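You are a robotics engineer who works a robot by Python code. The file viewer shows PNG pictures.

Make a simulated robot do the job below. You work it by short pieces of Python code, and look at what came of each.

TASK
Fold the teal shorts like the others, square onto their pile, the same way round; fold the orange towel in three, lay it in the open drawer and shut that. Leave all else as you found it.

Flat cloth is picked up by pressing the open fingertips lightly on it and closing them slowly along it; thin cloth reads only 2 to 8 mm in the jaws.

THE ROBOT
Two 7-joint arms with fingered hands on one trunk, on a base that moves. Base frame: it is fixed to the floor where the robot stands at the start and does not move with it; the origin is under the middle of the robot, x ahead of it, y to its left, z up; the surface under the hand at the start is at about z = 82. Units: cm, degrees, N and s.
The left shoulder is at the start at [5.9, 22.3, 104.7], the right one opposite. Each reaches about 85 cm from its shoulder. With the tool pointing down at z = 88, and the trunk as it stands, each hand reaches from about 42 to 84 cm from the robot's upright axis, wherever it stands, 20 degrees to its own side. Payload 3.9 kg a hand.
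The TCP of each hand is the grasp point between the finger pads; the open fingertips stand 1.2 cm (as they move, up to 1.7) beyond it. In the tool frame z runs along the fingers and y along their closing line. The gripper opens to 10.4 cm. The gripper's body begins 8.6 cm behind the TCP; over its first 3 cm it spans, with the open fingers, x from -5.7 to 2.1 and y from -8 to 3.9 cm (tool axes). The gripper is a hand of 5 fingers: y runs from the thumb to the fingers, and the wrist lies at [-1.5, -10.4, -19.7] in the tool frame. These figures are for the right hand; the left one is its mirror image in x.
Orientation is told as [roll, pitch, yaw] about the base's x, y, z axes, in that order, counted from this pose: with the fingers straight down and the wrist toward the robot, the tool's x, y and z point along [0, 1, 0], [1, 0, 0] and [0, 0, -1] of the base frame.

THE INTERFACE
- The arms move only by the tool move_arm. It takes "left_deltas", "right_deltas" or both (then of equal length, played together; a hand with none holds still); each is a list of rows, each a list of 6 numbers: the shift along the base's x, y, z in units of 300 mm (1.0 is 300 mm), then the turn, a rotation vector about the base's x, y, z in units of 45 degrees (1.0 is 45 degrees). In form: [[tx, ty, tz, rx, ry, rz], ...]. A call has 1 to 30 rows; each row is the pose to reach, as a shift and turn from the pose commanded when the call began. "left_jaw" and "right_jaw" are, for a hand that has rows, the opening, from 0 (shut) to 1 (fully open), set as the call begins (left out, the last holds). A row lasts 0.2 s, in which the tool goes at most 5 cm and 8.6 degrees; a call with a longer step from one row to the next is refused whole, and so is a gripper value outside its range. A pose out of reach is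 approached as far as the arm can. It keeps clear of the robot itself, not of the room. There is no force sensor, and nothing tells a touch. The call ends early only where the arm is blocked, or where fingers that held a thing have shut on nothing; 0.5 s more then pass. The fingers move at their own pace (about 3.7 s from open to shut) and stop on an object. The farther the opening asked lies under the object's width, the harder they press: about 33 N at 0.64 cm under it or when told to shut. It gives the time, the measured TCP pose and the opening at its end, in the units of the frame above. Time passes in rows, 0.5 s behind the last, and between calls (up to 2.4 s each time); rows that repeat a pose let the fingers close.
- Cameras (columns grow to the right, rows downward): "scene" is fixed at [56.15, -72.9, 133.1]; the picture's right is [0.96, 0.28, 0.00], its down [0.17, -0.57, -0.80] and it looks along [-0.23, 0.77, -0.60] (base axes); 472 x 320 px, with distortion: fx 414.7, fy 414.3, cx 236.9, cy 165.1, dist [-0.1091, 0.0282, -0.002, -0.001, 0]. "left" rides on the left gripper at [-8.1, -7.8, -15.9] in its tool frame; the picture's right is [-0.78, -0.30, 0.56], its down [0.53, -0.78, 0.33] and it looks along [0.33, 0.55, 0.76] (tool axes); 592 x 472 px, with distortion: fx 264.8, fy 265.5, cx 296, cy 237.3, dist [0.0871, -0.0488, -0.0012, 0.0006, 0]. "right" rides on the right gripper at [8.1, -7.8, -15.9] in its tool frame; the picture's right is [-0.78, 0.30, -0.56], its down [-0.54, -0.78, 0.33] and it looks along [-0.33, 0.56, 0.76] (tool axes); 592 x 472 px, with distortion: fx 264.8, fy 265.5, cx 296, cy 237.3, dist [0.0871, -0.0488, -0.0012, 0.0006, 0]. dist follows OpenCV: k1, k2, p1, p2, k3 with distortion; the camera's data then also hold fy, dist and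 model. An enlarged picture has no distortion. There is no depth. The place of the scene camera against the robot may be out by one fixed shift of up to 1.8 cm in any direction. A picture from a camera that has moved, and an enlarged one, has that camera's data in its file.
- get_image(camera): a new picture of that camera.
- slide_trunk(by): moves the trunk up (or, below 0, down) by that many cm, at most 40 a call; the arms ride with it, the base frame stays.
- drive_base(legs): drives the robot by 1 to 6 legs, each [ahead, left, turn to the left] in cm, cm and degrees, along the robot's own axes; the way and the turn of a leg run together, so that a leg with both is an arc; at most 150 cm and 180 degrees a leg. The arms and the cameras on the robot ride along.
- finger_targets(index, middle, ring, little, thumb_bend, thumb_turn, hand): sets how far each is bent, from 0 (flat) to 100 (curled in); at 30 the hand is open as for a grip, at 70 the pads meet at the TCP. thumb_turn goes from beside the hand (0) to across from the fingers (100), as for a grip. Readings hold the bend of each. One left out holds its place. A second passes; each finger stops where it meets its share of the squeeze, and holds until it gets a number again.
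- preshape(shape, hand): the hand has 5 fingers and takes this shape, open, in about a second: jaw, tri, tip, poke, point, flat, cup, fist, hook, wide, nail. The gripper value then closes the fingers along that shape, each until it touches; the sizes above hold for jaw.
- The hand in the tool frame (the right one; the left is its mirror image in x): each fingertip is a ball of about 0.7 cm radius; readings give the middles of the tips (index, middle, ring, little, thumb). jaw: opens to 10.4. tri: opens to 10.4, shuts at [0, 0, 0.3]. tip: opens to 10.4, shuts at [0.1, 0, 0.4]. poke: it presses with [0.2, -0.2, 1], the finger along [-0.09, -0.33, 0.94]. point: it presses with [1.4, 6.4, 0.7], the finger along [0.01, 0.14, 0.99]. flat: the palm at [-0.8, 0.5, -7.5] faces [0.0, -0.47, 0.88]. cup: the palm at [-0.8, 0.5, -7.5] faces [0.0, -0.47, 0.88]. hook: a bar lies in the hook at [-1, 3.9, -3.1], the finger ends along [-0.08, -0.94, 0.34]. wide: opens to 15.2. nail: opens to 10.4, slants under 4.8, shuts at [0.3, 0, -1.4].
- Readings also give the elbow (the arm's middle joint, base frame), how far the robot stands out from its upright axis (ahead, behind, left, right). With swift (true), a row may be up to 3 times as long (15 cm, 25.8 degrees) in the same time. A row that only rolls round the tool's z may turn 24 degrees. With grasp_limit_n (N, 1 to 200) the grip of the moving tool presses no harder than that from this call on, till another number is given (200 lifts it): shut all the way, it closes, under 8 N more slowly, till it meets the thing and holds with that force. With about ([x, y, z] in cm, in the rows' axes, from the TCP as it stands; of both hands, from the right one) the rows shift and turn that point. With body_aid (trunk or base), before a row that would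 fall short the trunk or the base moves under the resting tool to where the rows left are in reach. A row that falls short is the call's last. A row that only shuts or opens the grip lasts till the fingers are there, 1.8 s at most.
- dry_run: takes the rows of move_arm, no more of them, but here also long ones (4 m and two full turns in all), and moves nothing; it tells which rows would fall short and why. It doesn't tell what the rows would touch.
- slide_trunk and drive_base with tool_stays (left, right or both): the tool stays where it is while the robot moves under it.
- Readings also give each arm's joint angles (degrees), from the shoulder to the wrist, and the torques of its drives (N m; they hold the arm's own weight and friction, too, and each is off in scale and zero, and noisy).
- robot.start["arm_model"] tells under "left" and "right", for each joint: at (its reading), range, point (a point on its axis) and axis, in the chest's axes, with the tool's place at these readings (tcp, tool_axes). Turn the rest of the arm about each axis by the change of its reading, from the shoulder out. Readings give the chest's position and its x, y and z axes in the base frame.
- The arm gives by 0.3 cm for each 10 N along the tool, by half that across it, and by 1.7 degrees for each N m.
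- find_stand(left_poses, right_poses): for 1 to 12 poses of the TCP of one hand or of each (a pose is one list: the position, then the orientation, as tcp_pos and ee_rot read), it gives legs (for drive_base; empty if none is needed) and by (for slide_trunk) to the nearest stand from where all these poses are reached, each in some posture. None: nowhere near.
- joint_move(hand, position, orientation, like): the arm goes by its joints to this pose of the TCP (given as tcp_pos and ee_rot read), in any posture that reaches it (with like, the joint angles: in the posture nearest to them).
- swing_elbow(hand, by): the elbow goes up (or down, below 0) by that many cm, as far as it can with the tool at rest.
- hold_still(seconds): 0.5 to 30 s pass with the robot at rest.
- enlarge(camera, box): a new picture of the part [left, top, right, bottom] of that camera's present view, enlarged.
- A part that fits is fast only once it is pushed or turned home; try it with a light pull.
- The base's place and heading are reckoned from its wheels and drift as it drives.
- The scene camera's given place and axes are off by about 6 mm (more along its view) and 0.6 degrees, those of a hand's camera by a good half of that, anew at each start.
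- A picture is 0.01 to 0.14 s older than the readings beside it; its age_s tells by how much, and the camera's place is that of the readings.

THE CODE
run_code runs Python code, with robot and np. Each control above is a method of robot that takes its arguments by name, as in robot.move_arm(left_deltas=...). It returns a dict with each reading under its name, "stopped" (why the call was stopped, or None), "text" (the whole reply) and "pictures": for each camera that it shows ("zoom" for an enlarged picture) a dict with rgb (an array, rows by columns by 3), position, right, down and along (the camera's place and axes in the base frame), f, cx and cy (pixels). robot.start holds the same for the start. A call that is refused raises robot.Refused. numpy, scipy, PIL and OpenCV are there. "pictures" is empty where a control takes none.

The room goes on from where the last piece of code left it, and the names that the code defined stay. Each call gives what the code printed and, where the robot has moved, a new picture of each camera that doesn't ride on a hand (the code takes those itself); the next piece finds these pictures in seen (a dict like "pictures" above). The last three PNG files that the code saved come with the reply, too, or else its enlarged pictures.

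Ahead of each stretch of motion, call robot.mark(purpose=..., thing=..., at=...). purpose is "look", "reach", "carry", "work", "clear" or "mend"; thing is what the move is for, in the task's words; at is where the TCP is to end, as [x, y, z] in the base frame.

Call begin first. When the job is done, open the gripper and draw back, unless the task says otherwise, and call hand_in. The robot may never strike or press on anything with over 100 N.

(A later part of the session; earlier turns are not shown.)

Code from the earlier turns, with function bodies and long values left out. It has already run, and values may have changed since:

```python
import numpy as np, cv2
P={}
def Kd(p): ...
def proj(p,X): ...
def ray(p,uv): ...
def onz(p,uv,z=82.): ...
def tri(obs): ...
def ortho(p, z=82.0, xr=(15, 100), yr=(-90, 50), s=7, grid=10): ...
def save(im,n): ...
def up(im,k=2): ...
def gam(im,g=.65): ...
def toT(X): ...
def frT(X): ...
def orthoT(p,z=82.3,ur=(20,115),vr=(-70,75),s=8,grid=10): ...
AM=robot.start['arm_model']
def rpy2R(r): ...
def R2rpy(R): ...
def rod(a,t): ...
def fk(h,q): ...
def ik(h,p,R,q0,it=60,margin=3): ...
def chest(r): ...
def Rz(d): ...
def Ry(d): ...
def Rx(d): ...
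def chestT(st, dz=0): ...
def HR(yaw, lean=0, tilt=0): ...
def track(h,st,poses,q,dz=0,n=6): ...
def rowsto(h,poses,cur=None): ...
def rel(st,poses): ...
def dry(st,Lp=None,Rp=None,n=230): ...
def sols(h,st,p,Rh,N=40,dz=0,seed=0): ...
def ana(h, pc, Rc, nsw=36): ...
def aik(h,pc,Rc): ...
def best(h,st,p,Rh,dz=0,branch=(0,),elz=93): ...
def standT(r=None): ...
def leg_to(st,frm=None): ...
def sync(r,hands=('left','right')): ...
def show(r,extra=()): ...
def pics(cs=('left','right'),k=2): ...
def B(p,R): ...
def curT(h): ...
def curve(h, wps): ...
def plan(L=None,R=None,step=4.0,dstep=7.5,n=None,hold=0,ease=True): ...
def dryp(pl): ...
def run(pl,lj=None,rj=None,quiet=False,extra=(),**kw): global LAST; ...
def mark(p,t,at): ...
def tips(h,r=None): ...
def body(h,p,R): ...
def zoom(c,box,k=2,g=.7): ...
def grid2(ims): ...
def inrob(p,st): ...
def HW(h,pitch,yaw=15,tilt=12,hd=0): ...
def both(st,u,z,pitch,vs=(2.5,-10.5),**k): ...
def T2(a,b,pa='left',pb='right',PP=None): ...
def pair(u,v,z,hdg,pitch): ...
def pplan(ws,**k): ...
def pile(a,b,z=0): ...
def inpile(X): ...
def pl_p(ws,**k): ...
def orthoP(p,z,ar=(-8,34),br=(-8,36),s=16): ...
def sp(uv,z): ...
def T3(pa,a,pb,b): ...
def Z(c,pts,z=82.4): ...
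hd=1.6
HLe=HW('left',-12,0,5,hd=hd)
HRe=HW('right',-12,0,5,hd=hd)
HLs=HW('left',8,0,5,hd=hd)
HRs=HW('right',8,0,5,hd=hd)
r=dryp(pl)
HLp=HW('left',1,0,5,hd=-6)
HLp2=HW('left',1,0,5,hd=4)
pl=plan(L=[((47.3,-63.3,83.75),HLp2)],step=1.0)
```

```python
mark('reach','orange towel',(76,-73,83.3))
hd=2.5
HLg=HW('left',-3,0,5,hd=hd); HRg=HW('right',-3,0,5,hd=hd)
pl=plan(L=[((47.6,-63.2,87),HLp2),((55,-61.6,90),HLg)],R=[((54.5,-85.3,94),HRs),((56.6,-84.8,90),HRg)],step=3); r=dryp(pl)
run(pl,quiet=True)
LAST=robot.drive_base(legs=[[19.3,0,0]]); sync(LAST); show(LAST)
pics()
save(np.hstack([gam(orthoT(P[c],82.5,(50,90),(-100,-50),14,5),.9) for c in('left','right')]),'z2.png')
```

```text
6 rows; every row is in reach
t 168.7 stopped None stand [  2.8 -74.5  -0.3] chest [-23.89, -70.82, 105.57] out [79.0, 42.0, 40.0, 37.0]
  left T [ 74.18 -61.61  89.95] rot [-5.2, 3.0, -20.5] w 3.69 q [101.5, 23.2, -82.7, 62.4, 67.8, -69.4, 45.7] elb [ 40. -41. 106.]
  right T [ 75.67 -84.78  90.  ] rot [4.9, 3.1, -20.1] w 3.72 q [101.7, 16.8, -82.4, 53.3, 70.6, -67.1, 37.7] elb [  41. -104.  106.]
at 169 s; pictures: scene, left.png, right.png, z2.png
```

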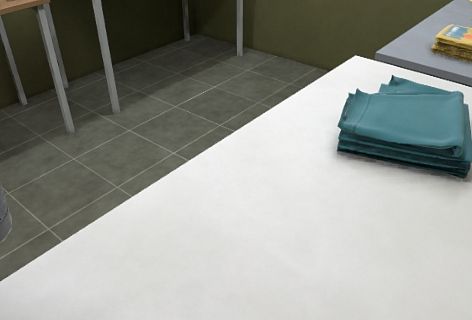

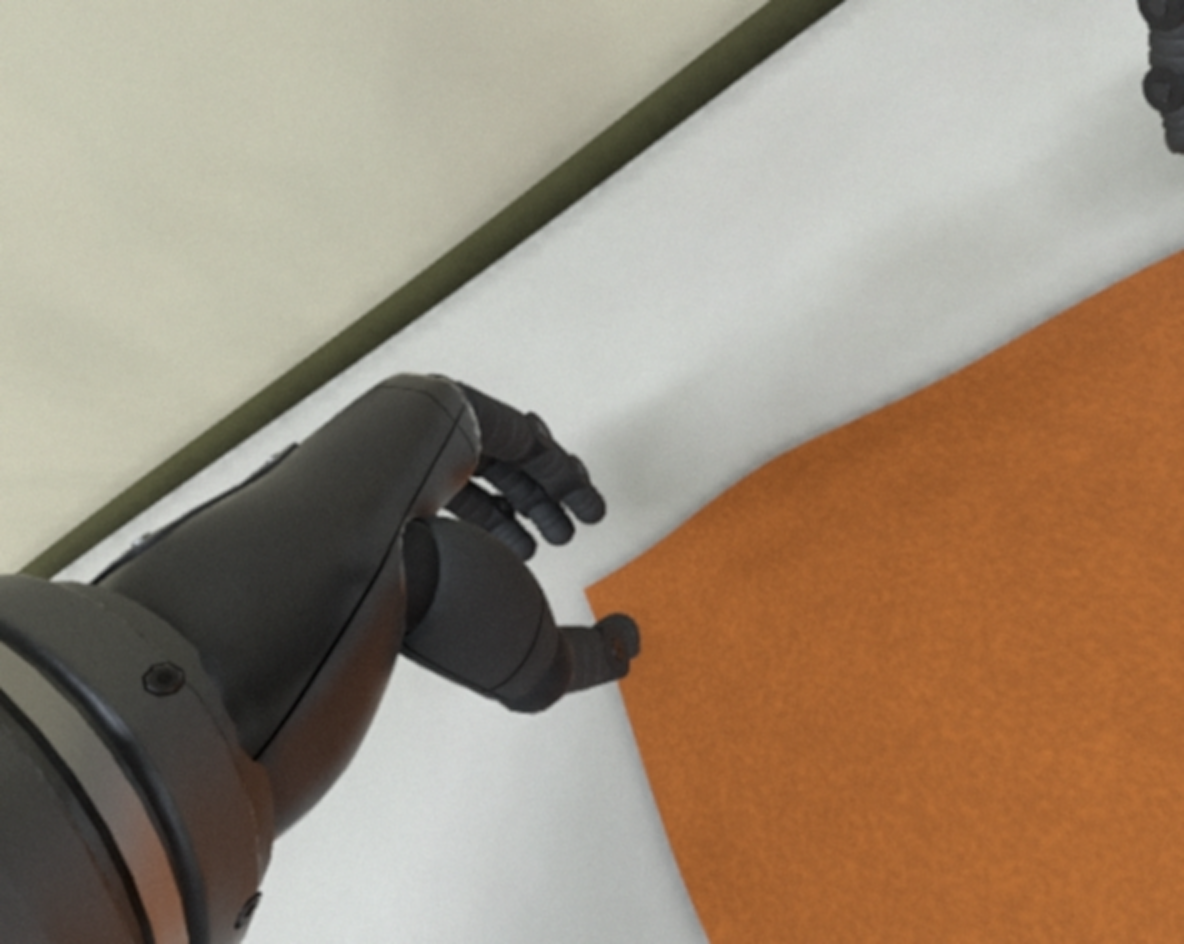

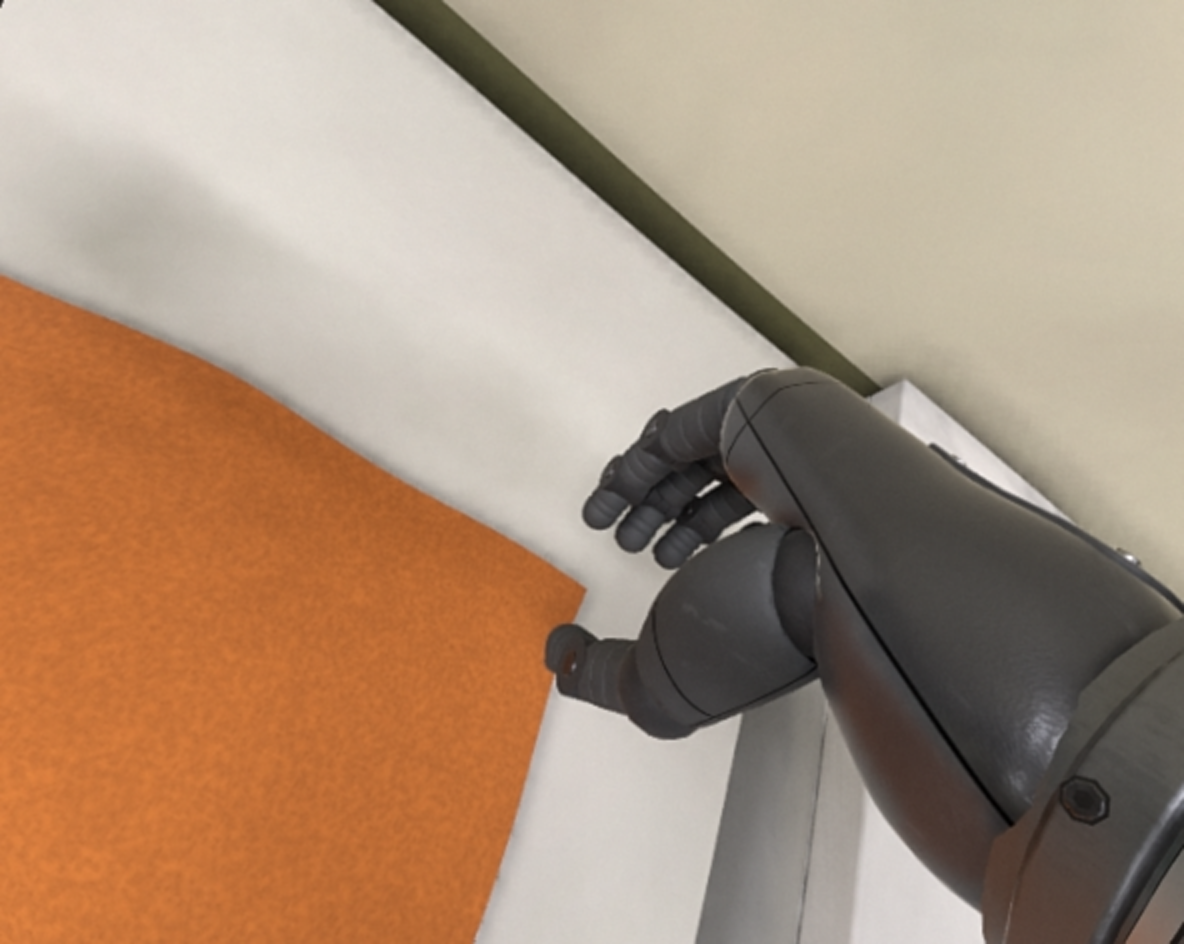

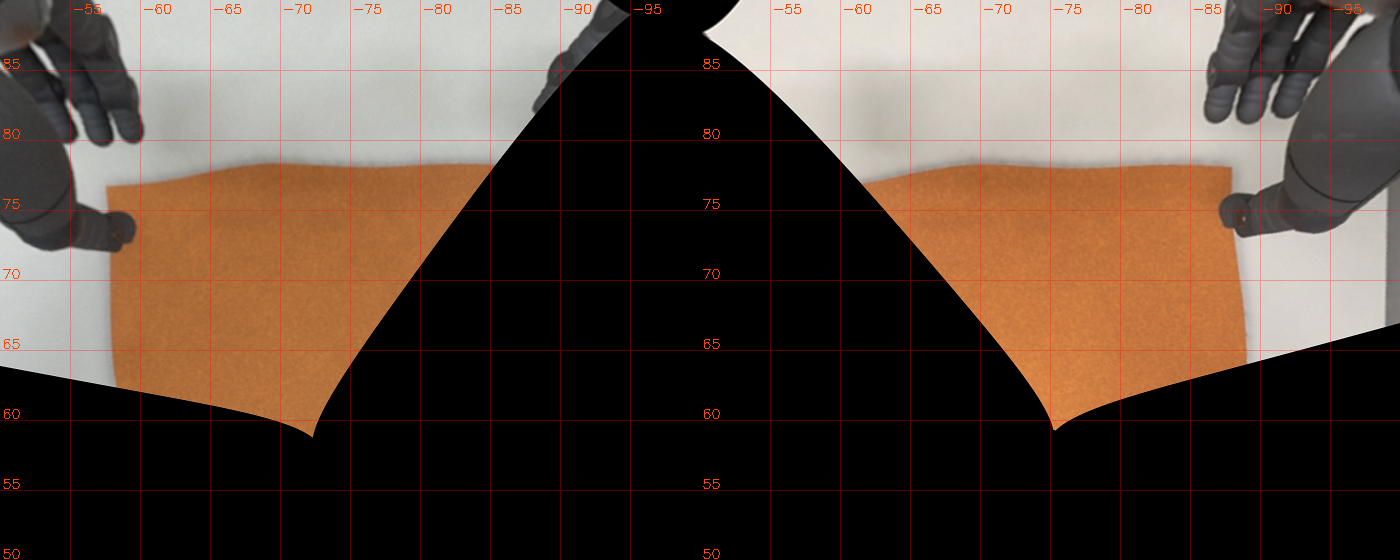

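```python
pl=plan(L=[((75.6,-61.2,83.2),HLg)],R=[((76.85,-84.6,83.2),HRg)],step=1.8); r=dryp(pl)
run(pl)
for h in AM: print(h,tips(h).round(2).tolist())
mark('work','orange towel',(76,-73,83.2))
pl=plan(L=[((75.0,-61.2,83.15),HLg)],R=[((76.25,-84.6,83.15),HRg)],n=5,hold=3,ease=False)
run(pl,lj=0,rj=0,extra=('bend','fingertips'))
pics()
```

```text
6 rows; every row is in reach
t 170.3 stopped None stand [  2.8 -74.5  -0.3] chest [-23.93, -70.8, 105.58] out [80.0, 42.0, 40.0, 36.0]
  left T [ 75.61 -61.2   83.32] rot [-5.1, 2.9, -20.5] w 3.72 q [95.1, 21.4, -83.1, 57.5, 64.4, -62.8, 44.3] elb [ 40. -42. 103.]
  right T [ 76.85 -84.62  83.32] rot [4.9, 3.0, -20.2] w 3.74 q [95.4, 14.5, -82.7, 48.4, 67.4, -60.7, 36.4] elb [  41. -103.  103.]
  err left [ 0.01 -0.    0.12]
  err right [-0.   -0.02  0.12]
left [[78.15, -61.72, 82.82], [78.01, -59.99, 82.79], [77.93, -58.35, 82.9], [78.11, -56.71, 83.94], [72.96, -61.26, 83.1]]
right [[79.22, -83.88, 82.87], [79.33, -85.59, 82.73], [79.48, -87.35, 82.91], [79.79, -88.87, 84.0], [74.23, -84.68, 83.23]]
t 172.4 stopped None stand [  2.8 -74.5  -0.3] chest [-23.98, -70.78, 105.57] out [78.0, 42.0, 40.0, 36.0]
  left T [ 75.03 -61.26  83.31] rot [-5.3, 3.1, -20.5] w 0.0 q [94.9, 22.3, -83.1, 59.5, 64.2, -63.3, 45.4] elb [ 40. -42. 103.]
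      bend [70.0, 71.0, 72.0, 72.0, 69.0, 100.0]
      fingertips [[-0.63, 0.35, 0.36], [1.01, 0.32, 0.35], [2.64, -0.02, 0.01], [4.27, 0.14, -1.18], [0.02, -1.13, 0.32]]
  right T [ 76.31 -84.53  83.35] rot [4.9, 3.1, -20.1] w 0.0 q [95.3, 15.4, -82.7, 50.6, 67.0, -61.3, 37.7] elb [  41. -104.  103.]
      bend [70.0, 71.0, 72.0, 72.0, 70.0, 100.0]
      fingertips [[0.62, 0.43, 0.49], [-1.2, 0.35, 0.56], [-2.79, 0.04, -0.02], [-4.31, 0.11, -1.24], [-0.04, -1.34, 0.37]]
  err left [ 0.03 -0.06  0.16]
  err right [0.06 0.07 0.2 ]
at 172 s; pictures: scene, left.png, right.png
```

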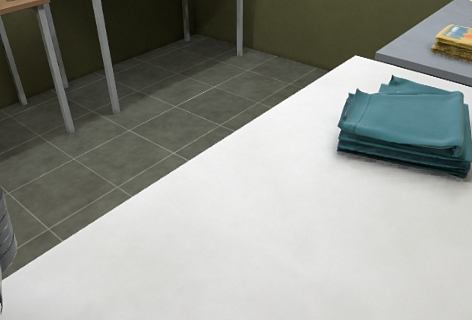

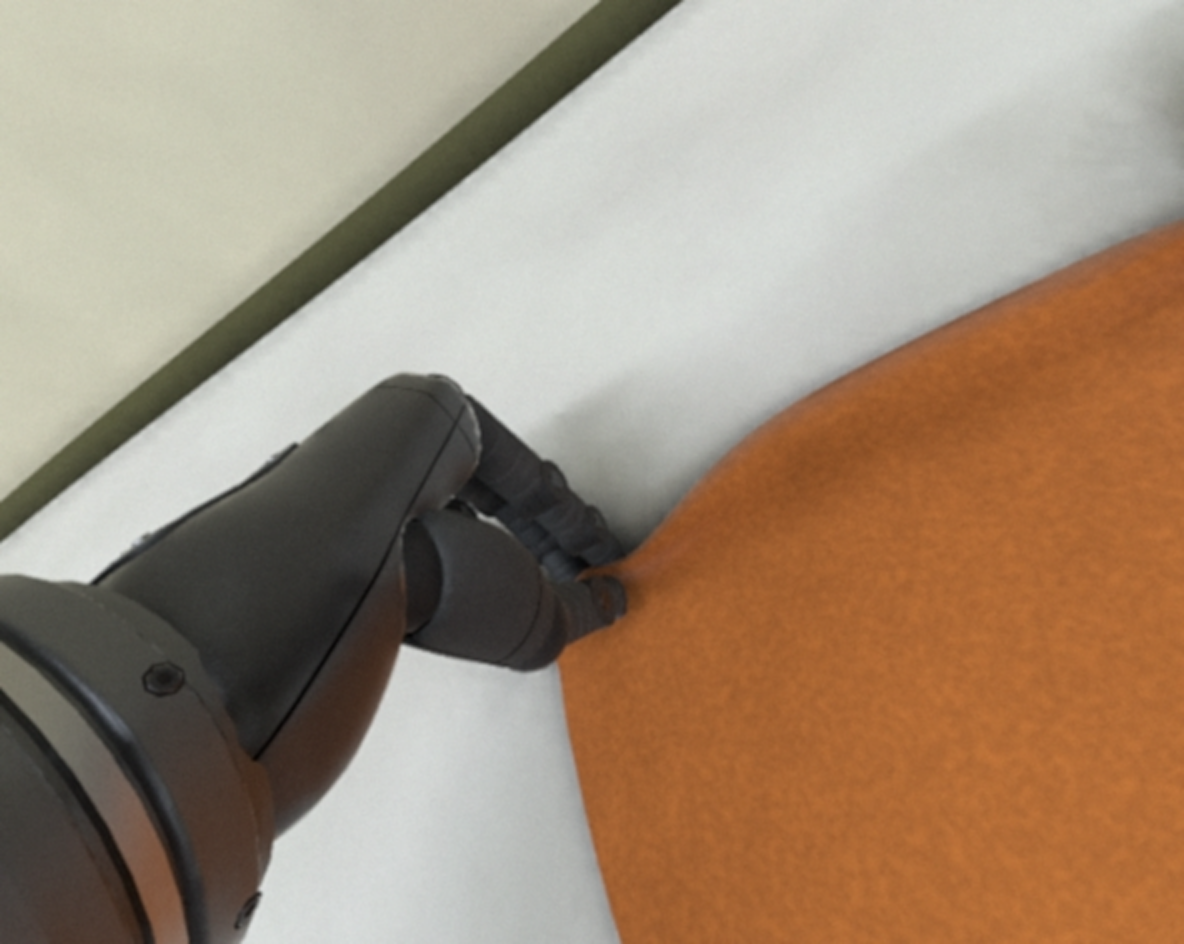

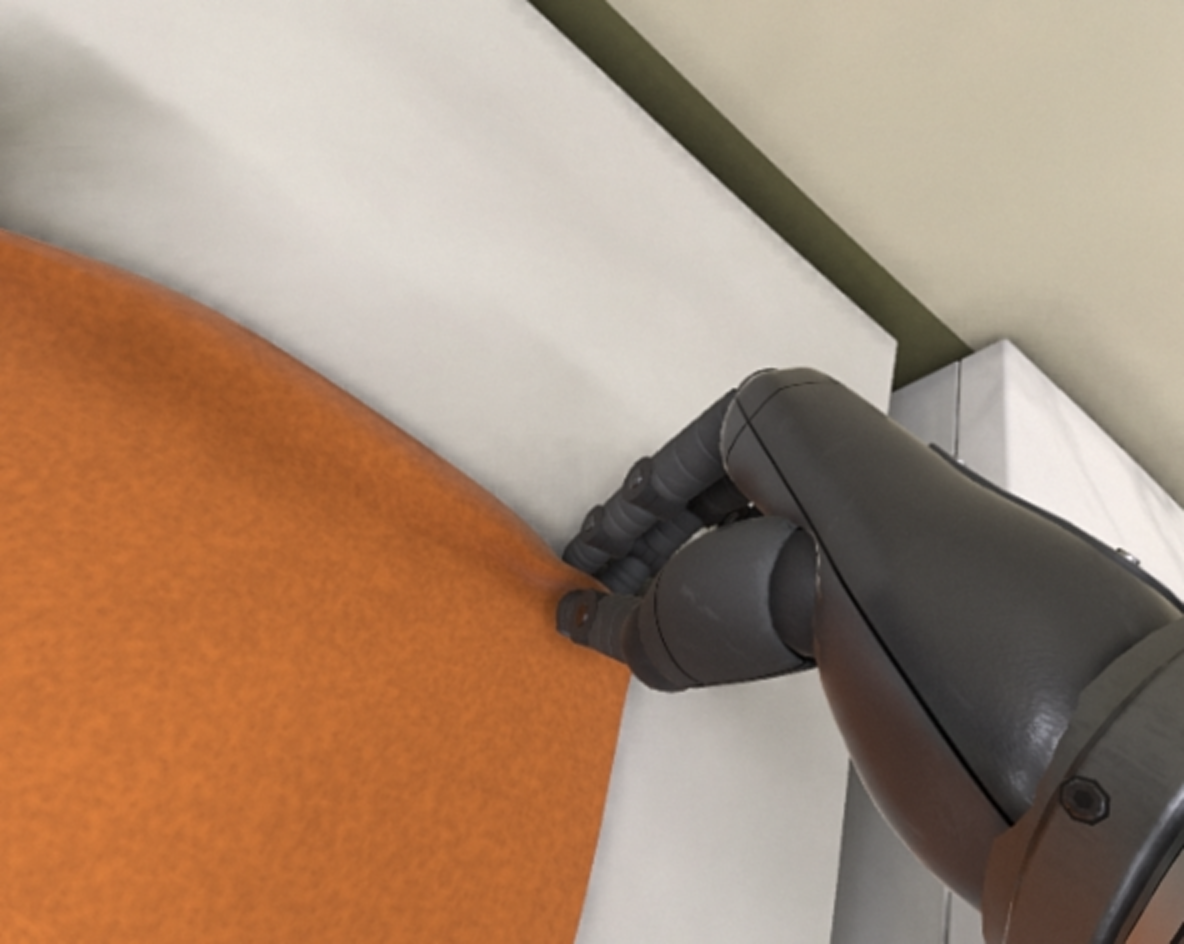

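```python
mark('work','orange towel',(64.5,-73.4,96.5))
pl=plan(L=[((73,-61.3,87),HLg),((63.7,-61.7,96.5),HW('left',12,0,5,hd=hd))],R=[((74.3,-84.7,87),HRg),((65,-85.1,96.5),HW('right',12,0,5,hd=hd))],step=2); r=dryp(pl)
run(pl,extra=('bend',))
pics()
```

```text
11 rows; every row is in reach
t 175.0 stopped None stand [  2.8 -74.5  -0.3] chest [-23.96, -70.81, 105.48] out [66.0, 42.0, 49.0, 47.0]
  left T [ 63.71 -61.68  96.53] rot [-5.1, -12.0, -20.1] w 0.0 q [105.7, 40.1, -81.8, 105.0, 53.7, -77.3, 70.8] elb [ 35. -33. 108.]
      bend [69.0, 71.0, 72.0, 72.0, 70.0, 100.0]
  right T [ 64.96 -85.12  96.47] rot [5.2, -12.0, -20.1] w 0.0 q [105.6, 36.9, -82.2, 100.7, 55.3, -72.7, 65.9] elb [  36. -115.  108.]
      bend [68.0, 70.0, 72.0, 72.0, 70.0, 100.0]
  err left [0.01 0.02 0.03]
  err right [-0.04 -0.02 -0.03]
at 175 s; pictures: scene, left.png, right.png
```

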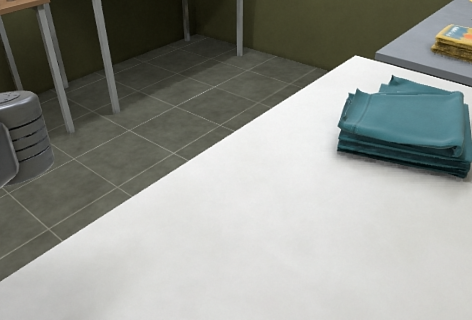

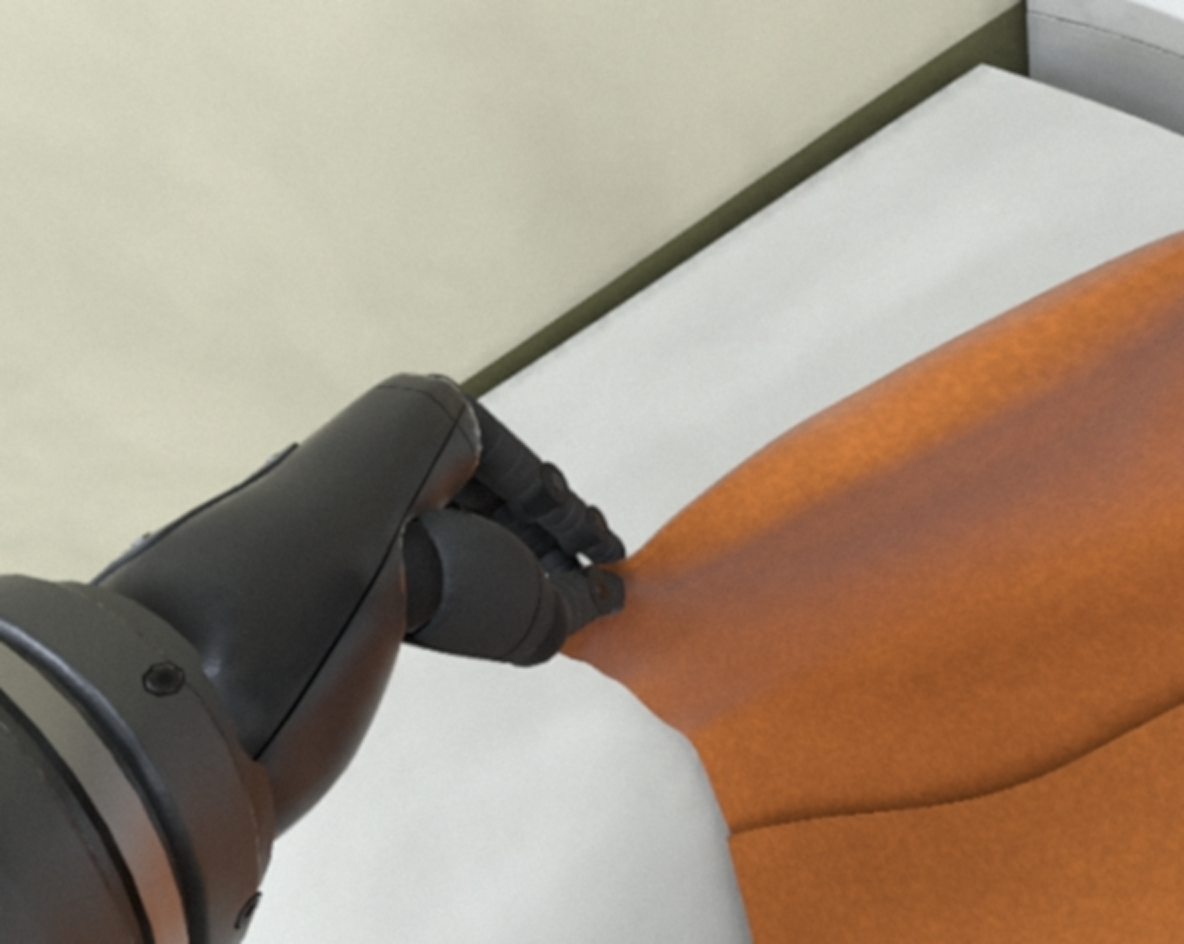

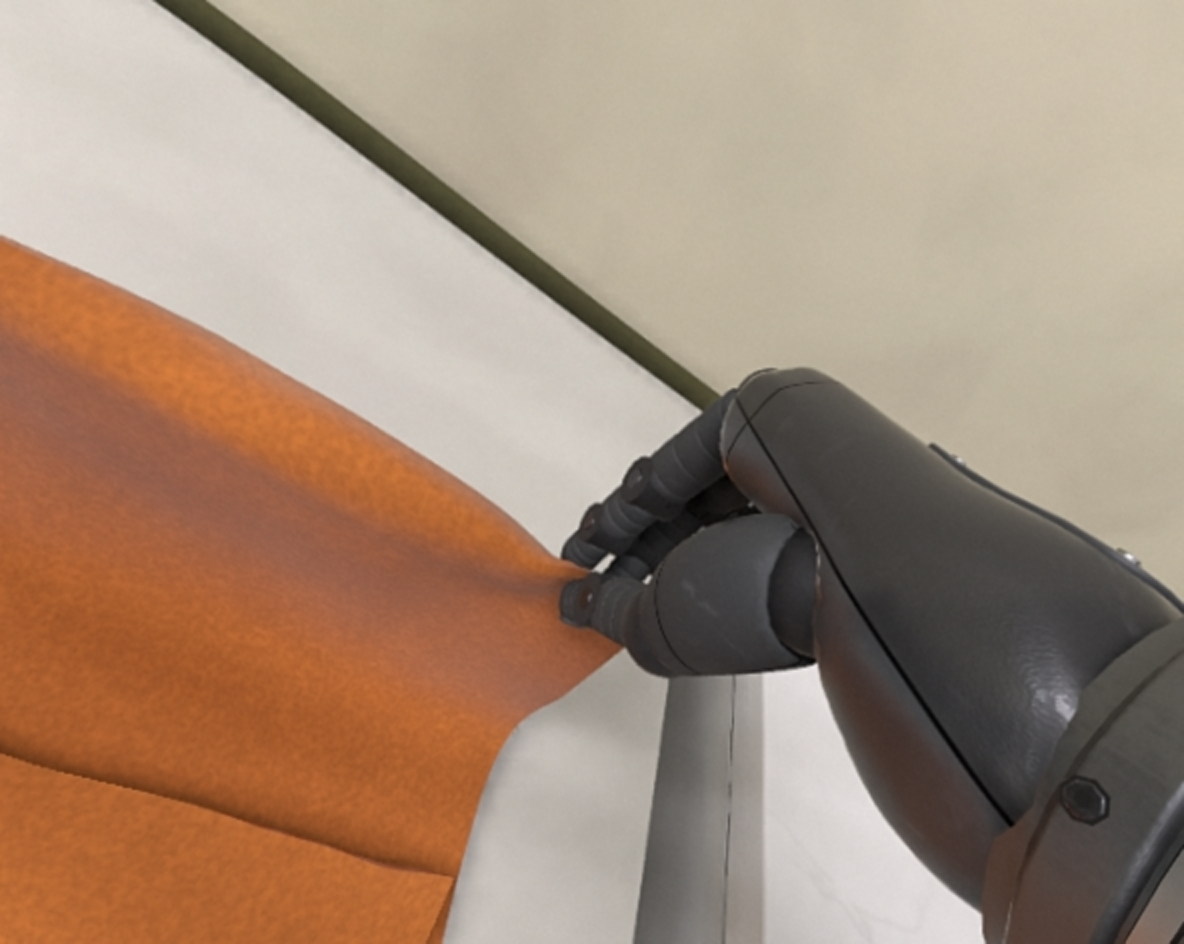

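```python
mark('work','orange towel',(42.5,-74.4,86))
LAST=robot.drive_base(legs=[[-12,0,0]]); sync(LAST); show(LAST)
HLe=HW('left',25,0,5,hd=hd); HRe=HW('right',25,0,5,hd=hd)
pl=plan(L=[((43.3,-62.5,87),HLe)],R=[((44.5,-85.9,87),HRe)],step=2); r=dryp(pl)
run(pl)
pics()
save(np.hstack([gam(orthoT(P[c],83,(30,70),(-100,-50),14,5),.9) for c in('left','right')]),'z2.png')
```

```text
t 176.4 stopped None stand [ -9.2 -74.5   0. ] chest [-35.79, -65.73, 105.5] out [65.0, 43.0, 49.0, 47.0]
  left T [ 51.08 -61.51  96.76] rot [-5.2, -12.2, -20.1] w 0.0 q [105.6, 40.0, -81.9, 104.5, 53.7, -77.1, 70.5] elb [ 23. -33. 108.]
  right T [ 52.33 -84.95  96.72] rot [5.2, -12.2, -20.0] w 0.0 q [105.5, 36.7, -82.3, 100.2, 55.4, -72.5, 65.7] elb [  24. -115.  108.]
9 rows; every row is in reach
t 179.2 stopped None stand [ -9.2 -74.5   0. ] chest [-35.21, -65.99, 105.44] out [57.0, 42.0, 51.0, 51.0]
  left T [ 43.69 -62.52  86.65] rot [-5.1, -24.8, -20.3] w 0.0 q [91.6, 45.8, -91.2, 129.9, 19.0, -82.3, 93.1] elb [ 21. -30. 101.]
  right T [ 44.93 -85.87  86.65] rot [5.1, -24.4, -20.1] w 0.0 q [91.0, 46.9, -89.7, 127.1, 20.6, -74.5, 88.1] elb [  20. -119.  101.]
  err left [ 0.39 -0.02 -0.35]
  err right [ 0.43  0.03 -0.35]
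at 180 s; pictures: scene, left.png, right.png, z2.png
```

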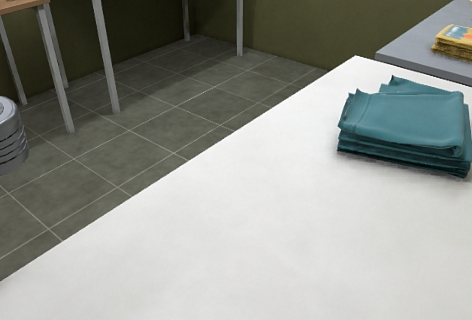

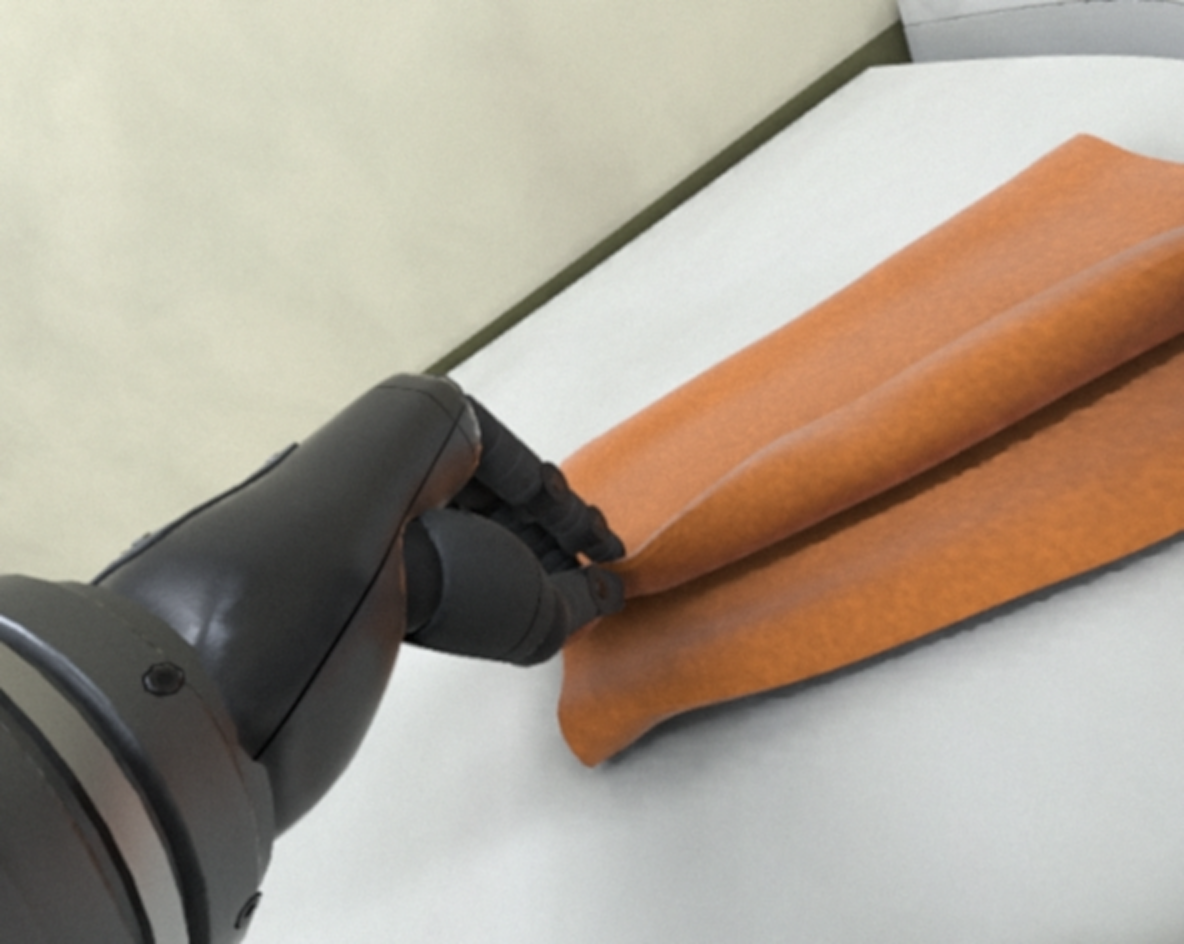

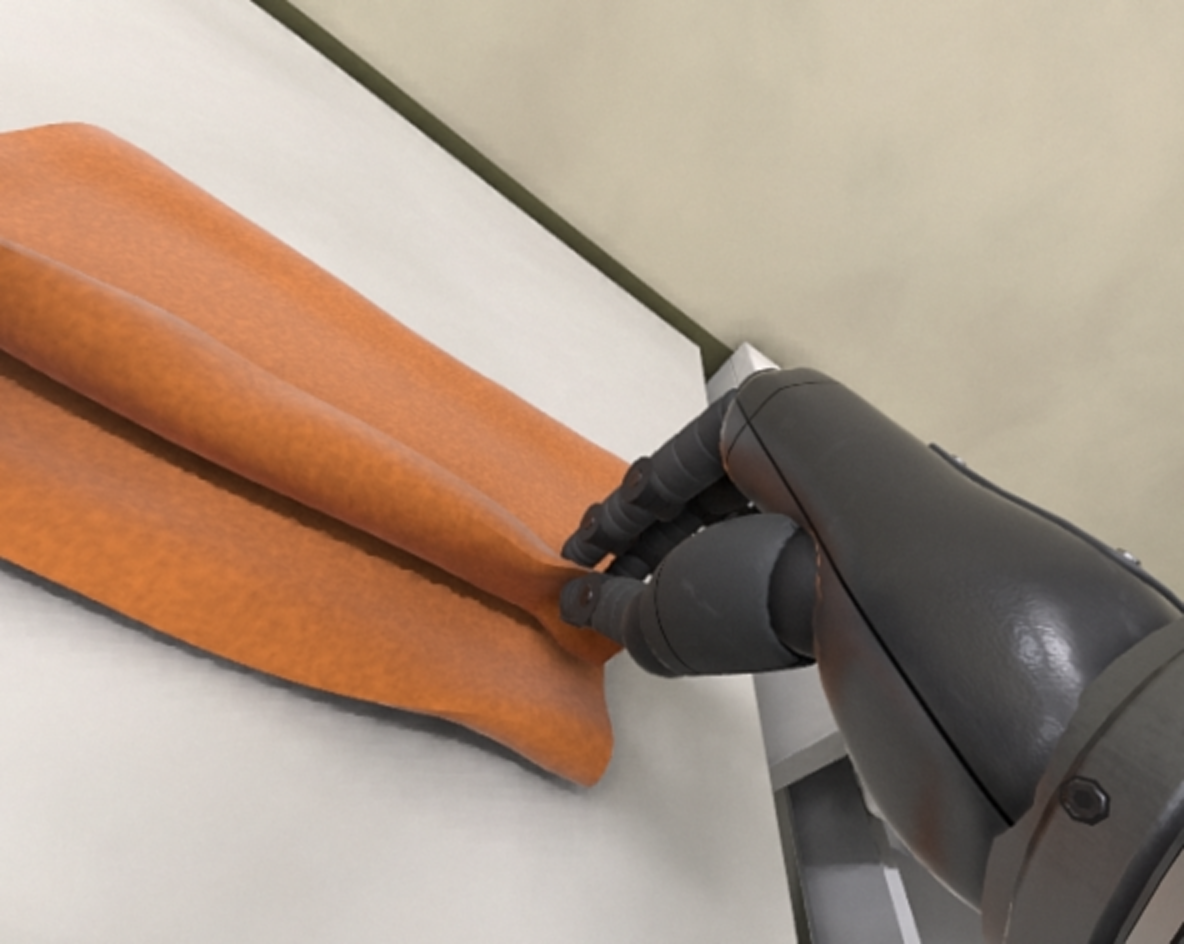

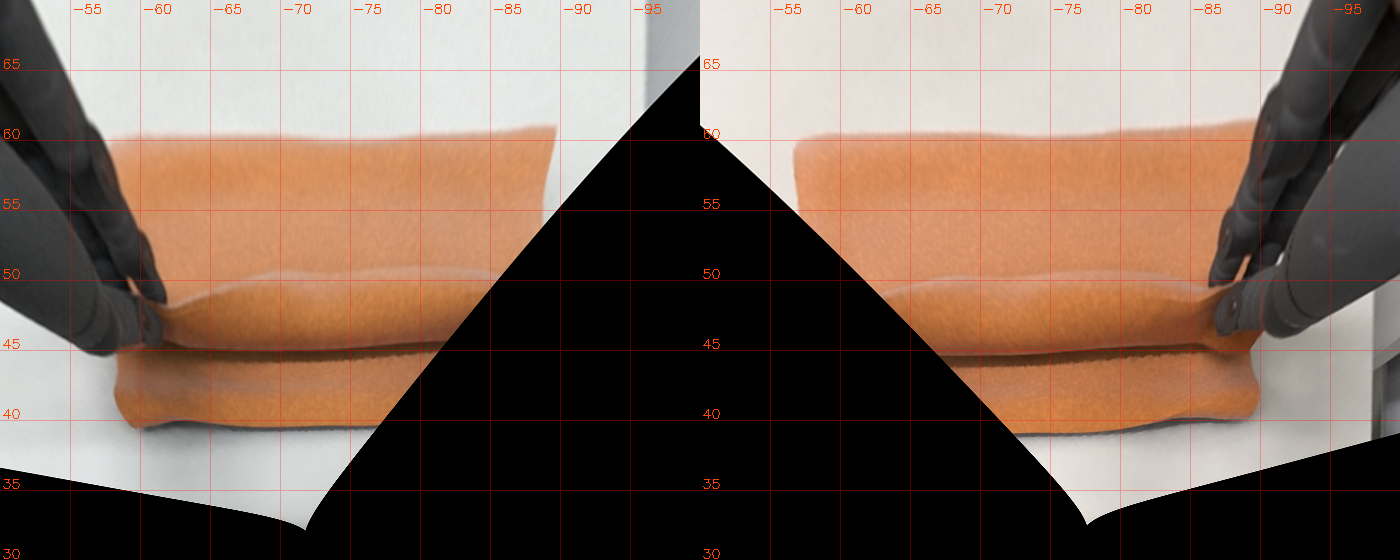

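```python
sync(LAST)
HLe=HW('left',15,0,5,hd=hd); HRe=HW('right',15,0,5,hd=hd)
pl=plan(L=[((41.7,-62.6,85.7),HLe)],R=[((42.7,-86.0,85.7),HRe)],step=1.2); r=dryp(pl)
run(pl,quiet=True)
mark('clear','orange towel',(42,-74.3,86))
pl=plan(L=[((42.3,-62.6,86.0),HW('left',10,0,5,hd=hd))],R=[((43.3,-86.0,86.0),HW('right',10,0,5,hd=hd))],n=4,hold=1,ease=False)
run(pl,lj=.32,rj=.32)
pics()
save(np.hstack([gam(orthoT(P[c],84,(30,70),(-100,-50),14,5),.9) for c in('left','right')]),'z2.png')
for h in AM: print(h,tips(h).round(2).tolist())
```

```text
5 rows; every row is in reach
t 182.5 stopped None stand [ -9.2 -74.5   0. ] chest [-35.21, -66.0, 105.46] out [58.0, 42.0, 50.0, 51.0]
  left T [ 42.33 -62.6   86.08] rot [-5.0, -9.8, -20.1] w 3.25 q [95.3, 44.8, -87.4, 125.2, 40.8, -81.9, 87.2] elb [ 21. -31. 103.]
  right T [ 43.28 -86.05  86.09] rot [5.0, -10.3, -20.5] w 3.22 q [94.5, 45.7, -86.5, 123.3, 41.3, -76.4, 81.4] elb [  21. -119.  103.]
  err left [ 0.03 -0.    0.08]
  err right [-0.02 -0.05  0.09]
left [[44.79, -63.06, 86.15], [44.67, -61.41, 86.02], [44.59, -59.77, 86.29], [44.61, -58.12, 87.32], [39.94, -62.74, 85.31]]
right [[45.67, -85.33, 86.2], [45.71, -86.95, 86.08], [45.82, -88.73, 86.31], [46.03, -90.37, 87.38], [40.89, -86.05, 85.38]]
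at 183 s; pictures: scene, left.png, right.png, z2.png
```

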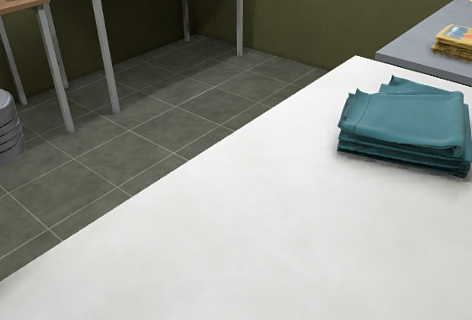

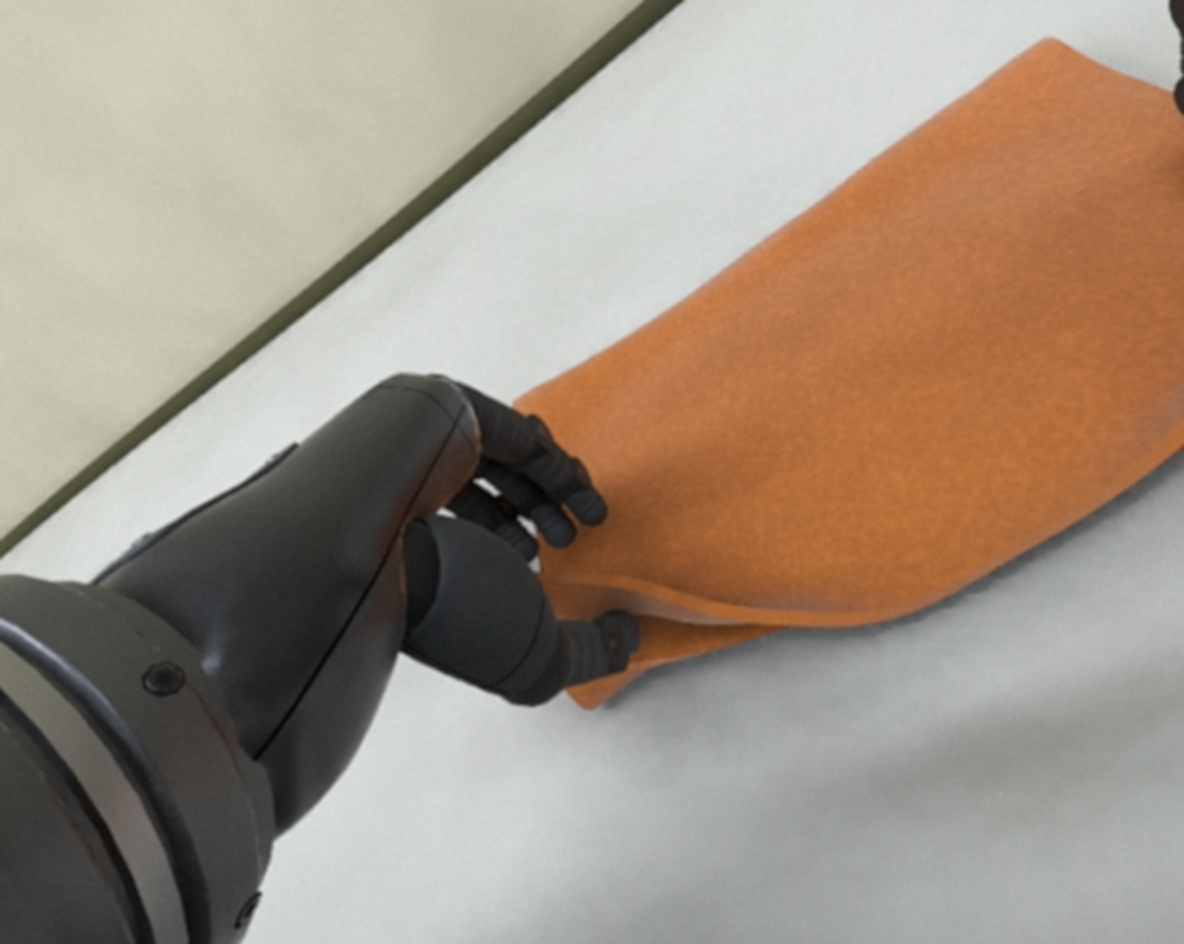

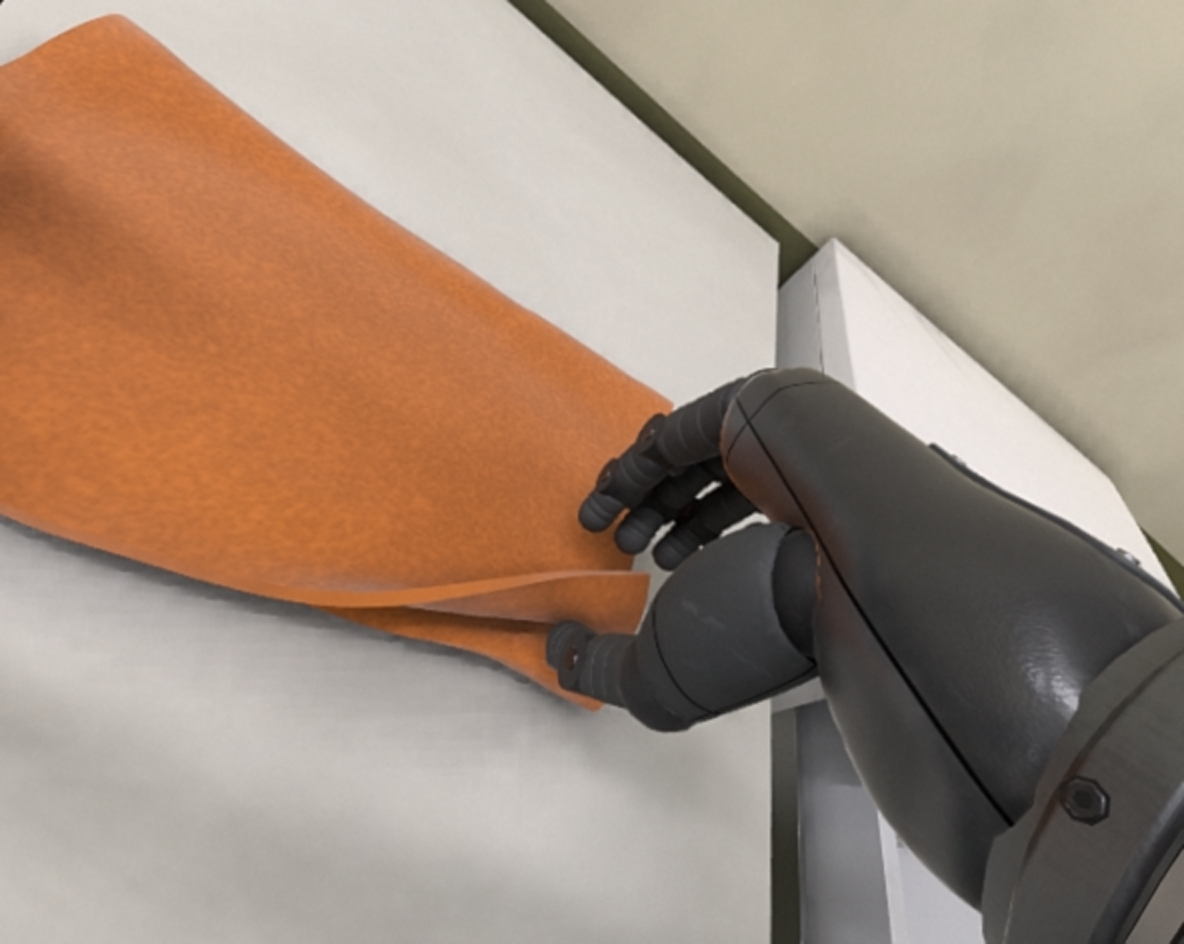

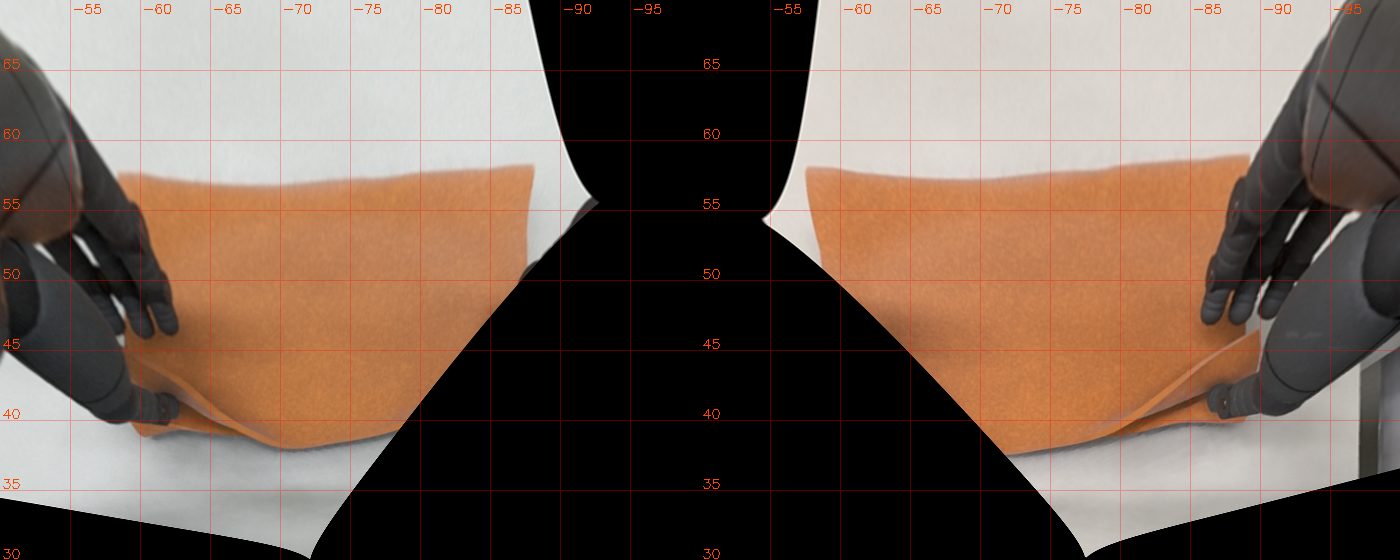

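```python
H1l=HW('left',3,0,5,hd=hd); H1r=HW('right',3,0,5,hd=hd)
pl=plan(L=[((36.5,-62.8,85.8),H1l),((35.5,-62.8,88),H1l),((42,-62.3,96),H1l)],R=[((37.5,-86.2,85.8),H1r),((36.5,-86.2,88),H1r),((43,-85.7,96),H1r)],step=2); r=dryp(pl)
run(pl,lj=.42,rj=.42)
pics()
save(np.hstack([gam(orthoT(P[c],83.5,(30,70),(-100,-50),14,5),.9) for c in('left','right')]),'z2.png')
```

```text
12 rows; every row is in reach
t 185.4 stopped None stand [ -9.2 -74.5   0. ] chest [-35.2, -65.99, 105.5] out [58.0, 42.0, 50.0, 50.0]
  left T [ 42.02 -62.31  96.04] rot [-4.9, -2.8, -20.1] w 4.08 q [105.8, 42.8, -77.0, 118.2, 63.9, -89.7, 77.2] elb [ 22. -31. 108.]
  right T [ 43.07 -85.76  96.07] rot [5.0, -3.3, -20.5] w 4.03 q [106.7, 42.3, -78.7, 115.8, 64.8, -84.7, 72.2] elb [  22. -117.  108.]
  err left [ 0.02 -0.01  0.04]
  err right [ 0.07 -0.06  0.07]
at 185 s; pictures: scene, left.png, right.png, z2.png
```

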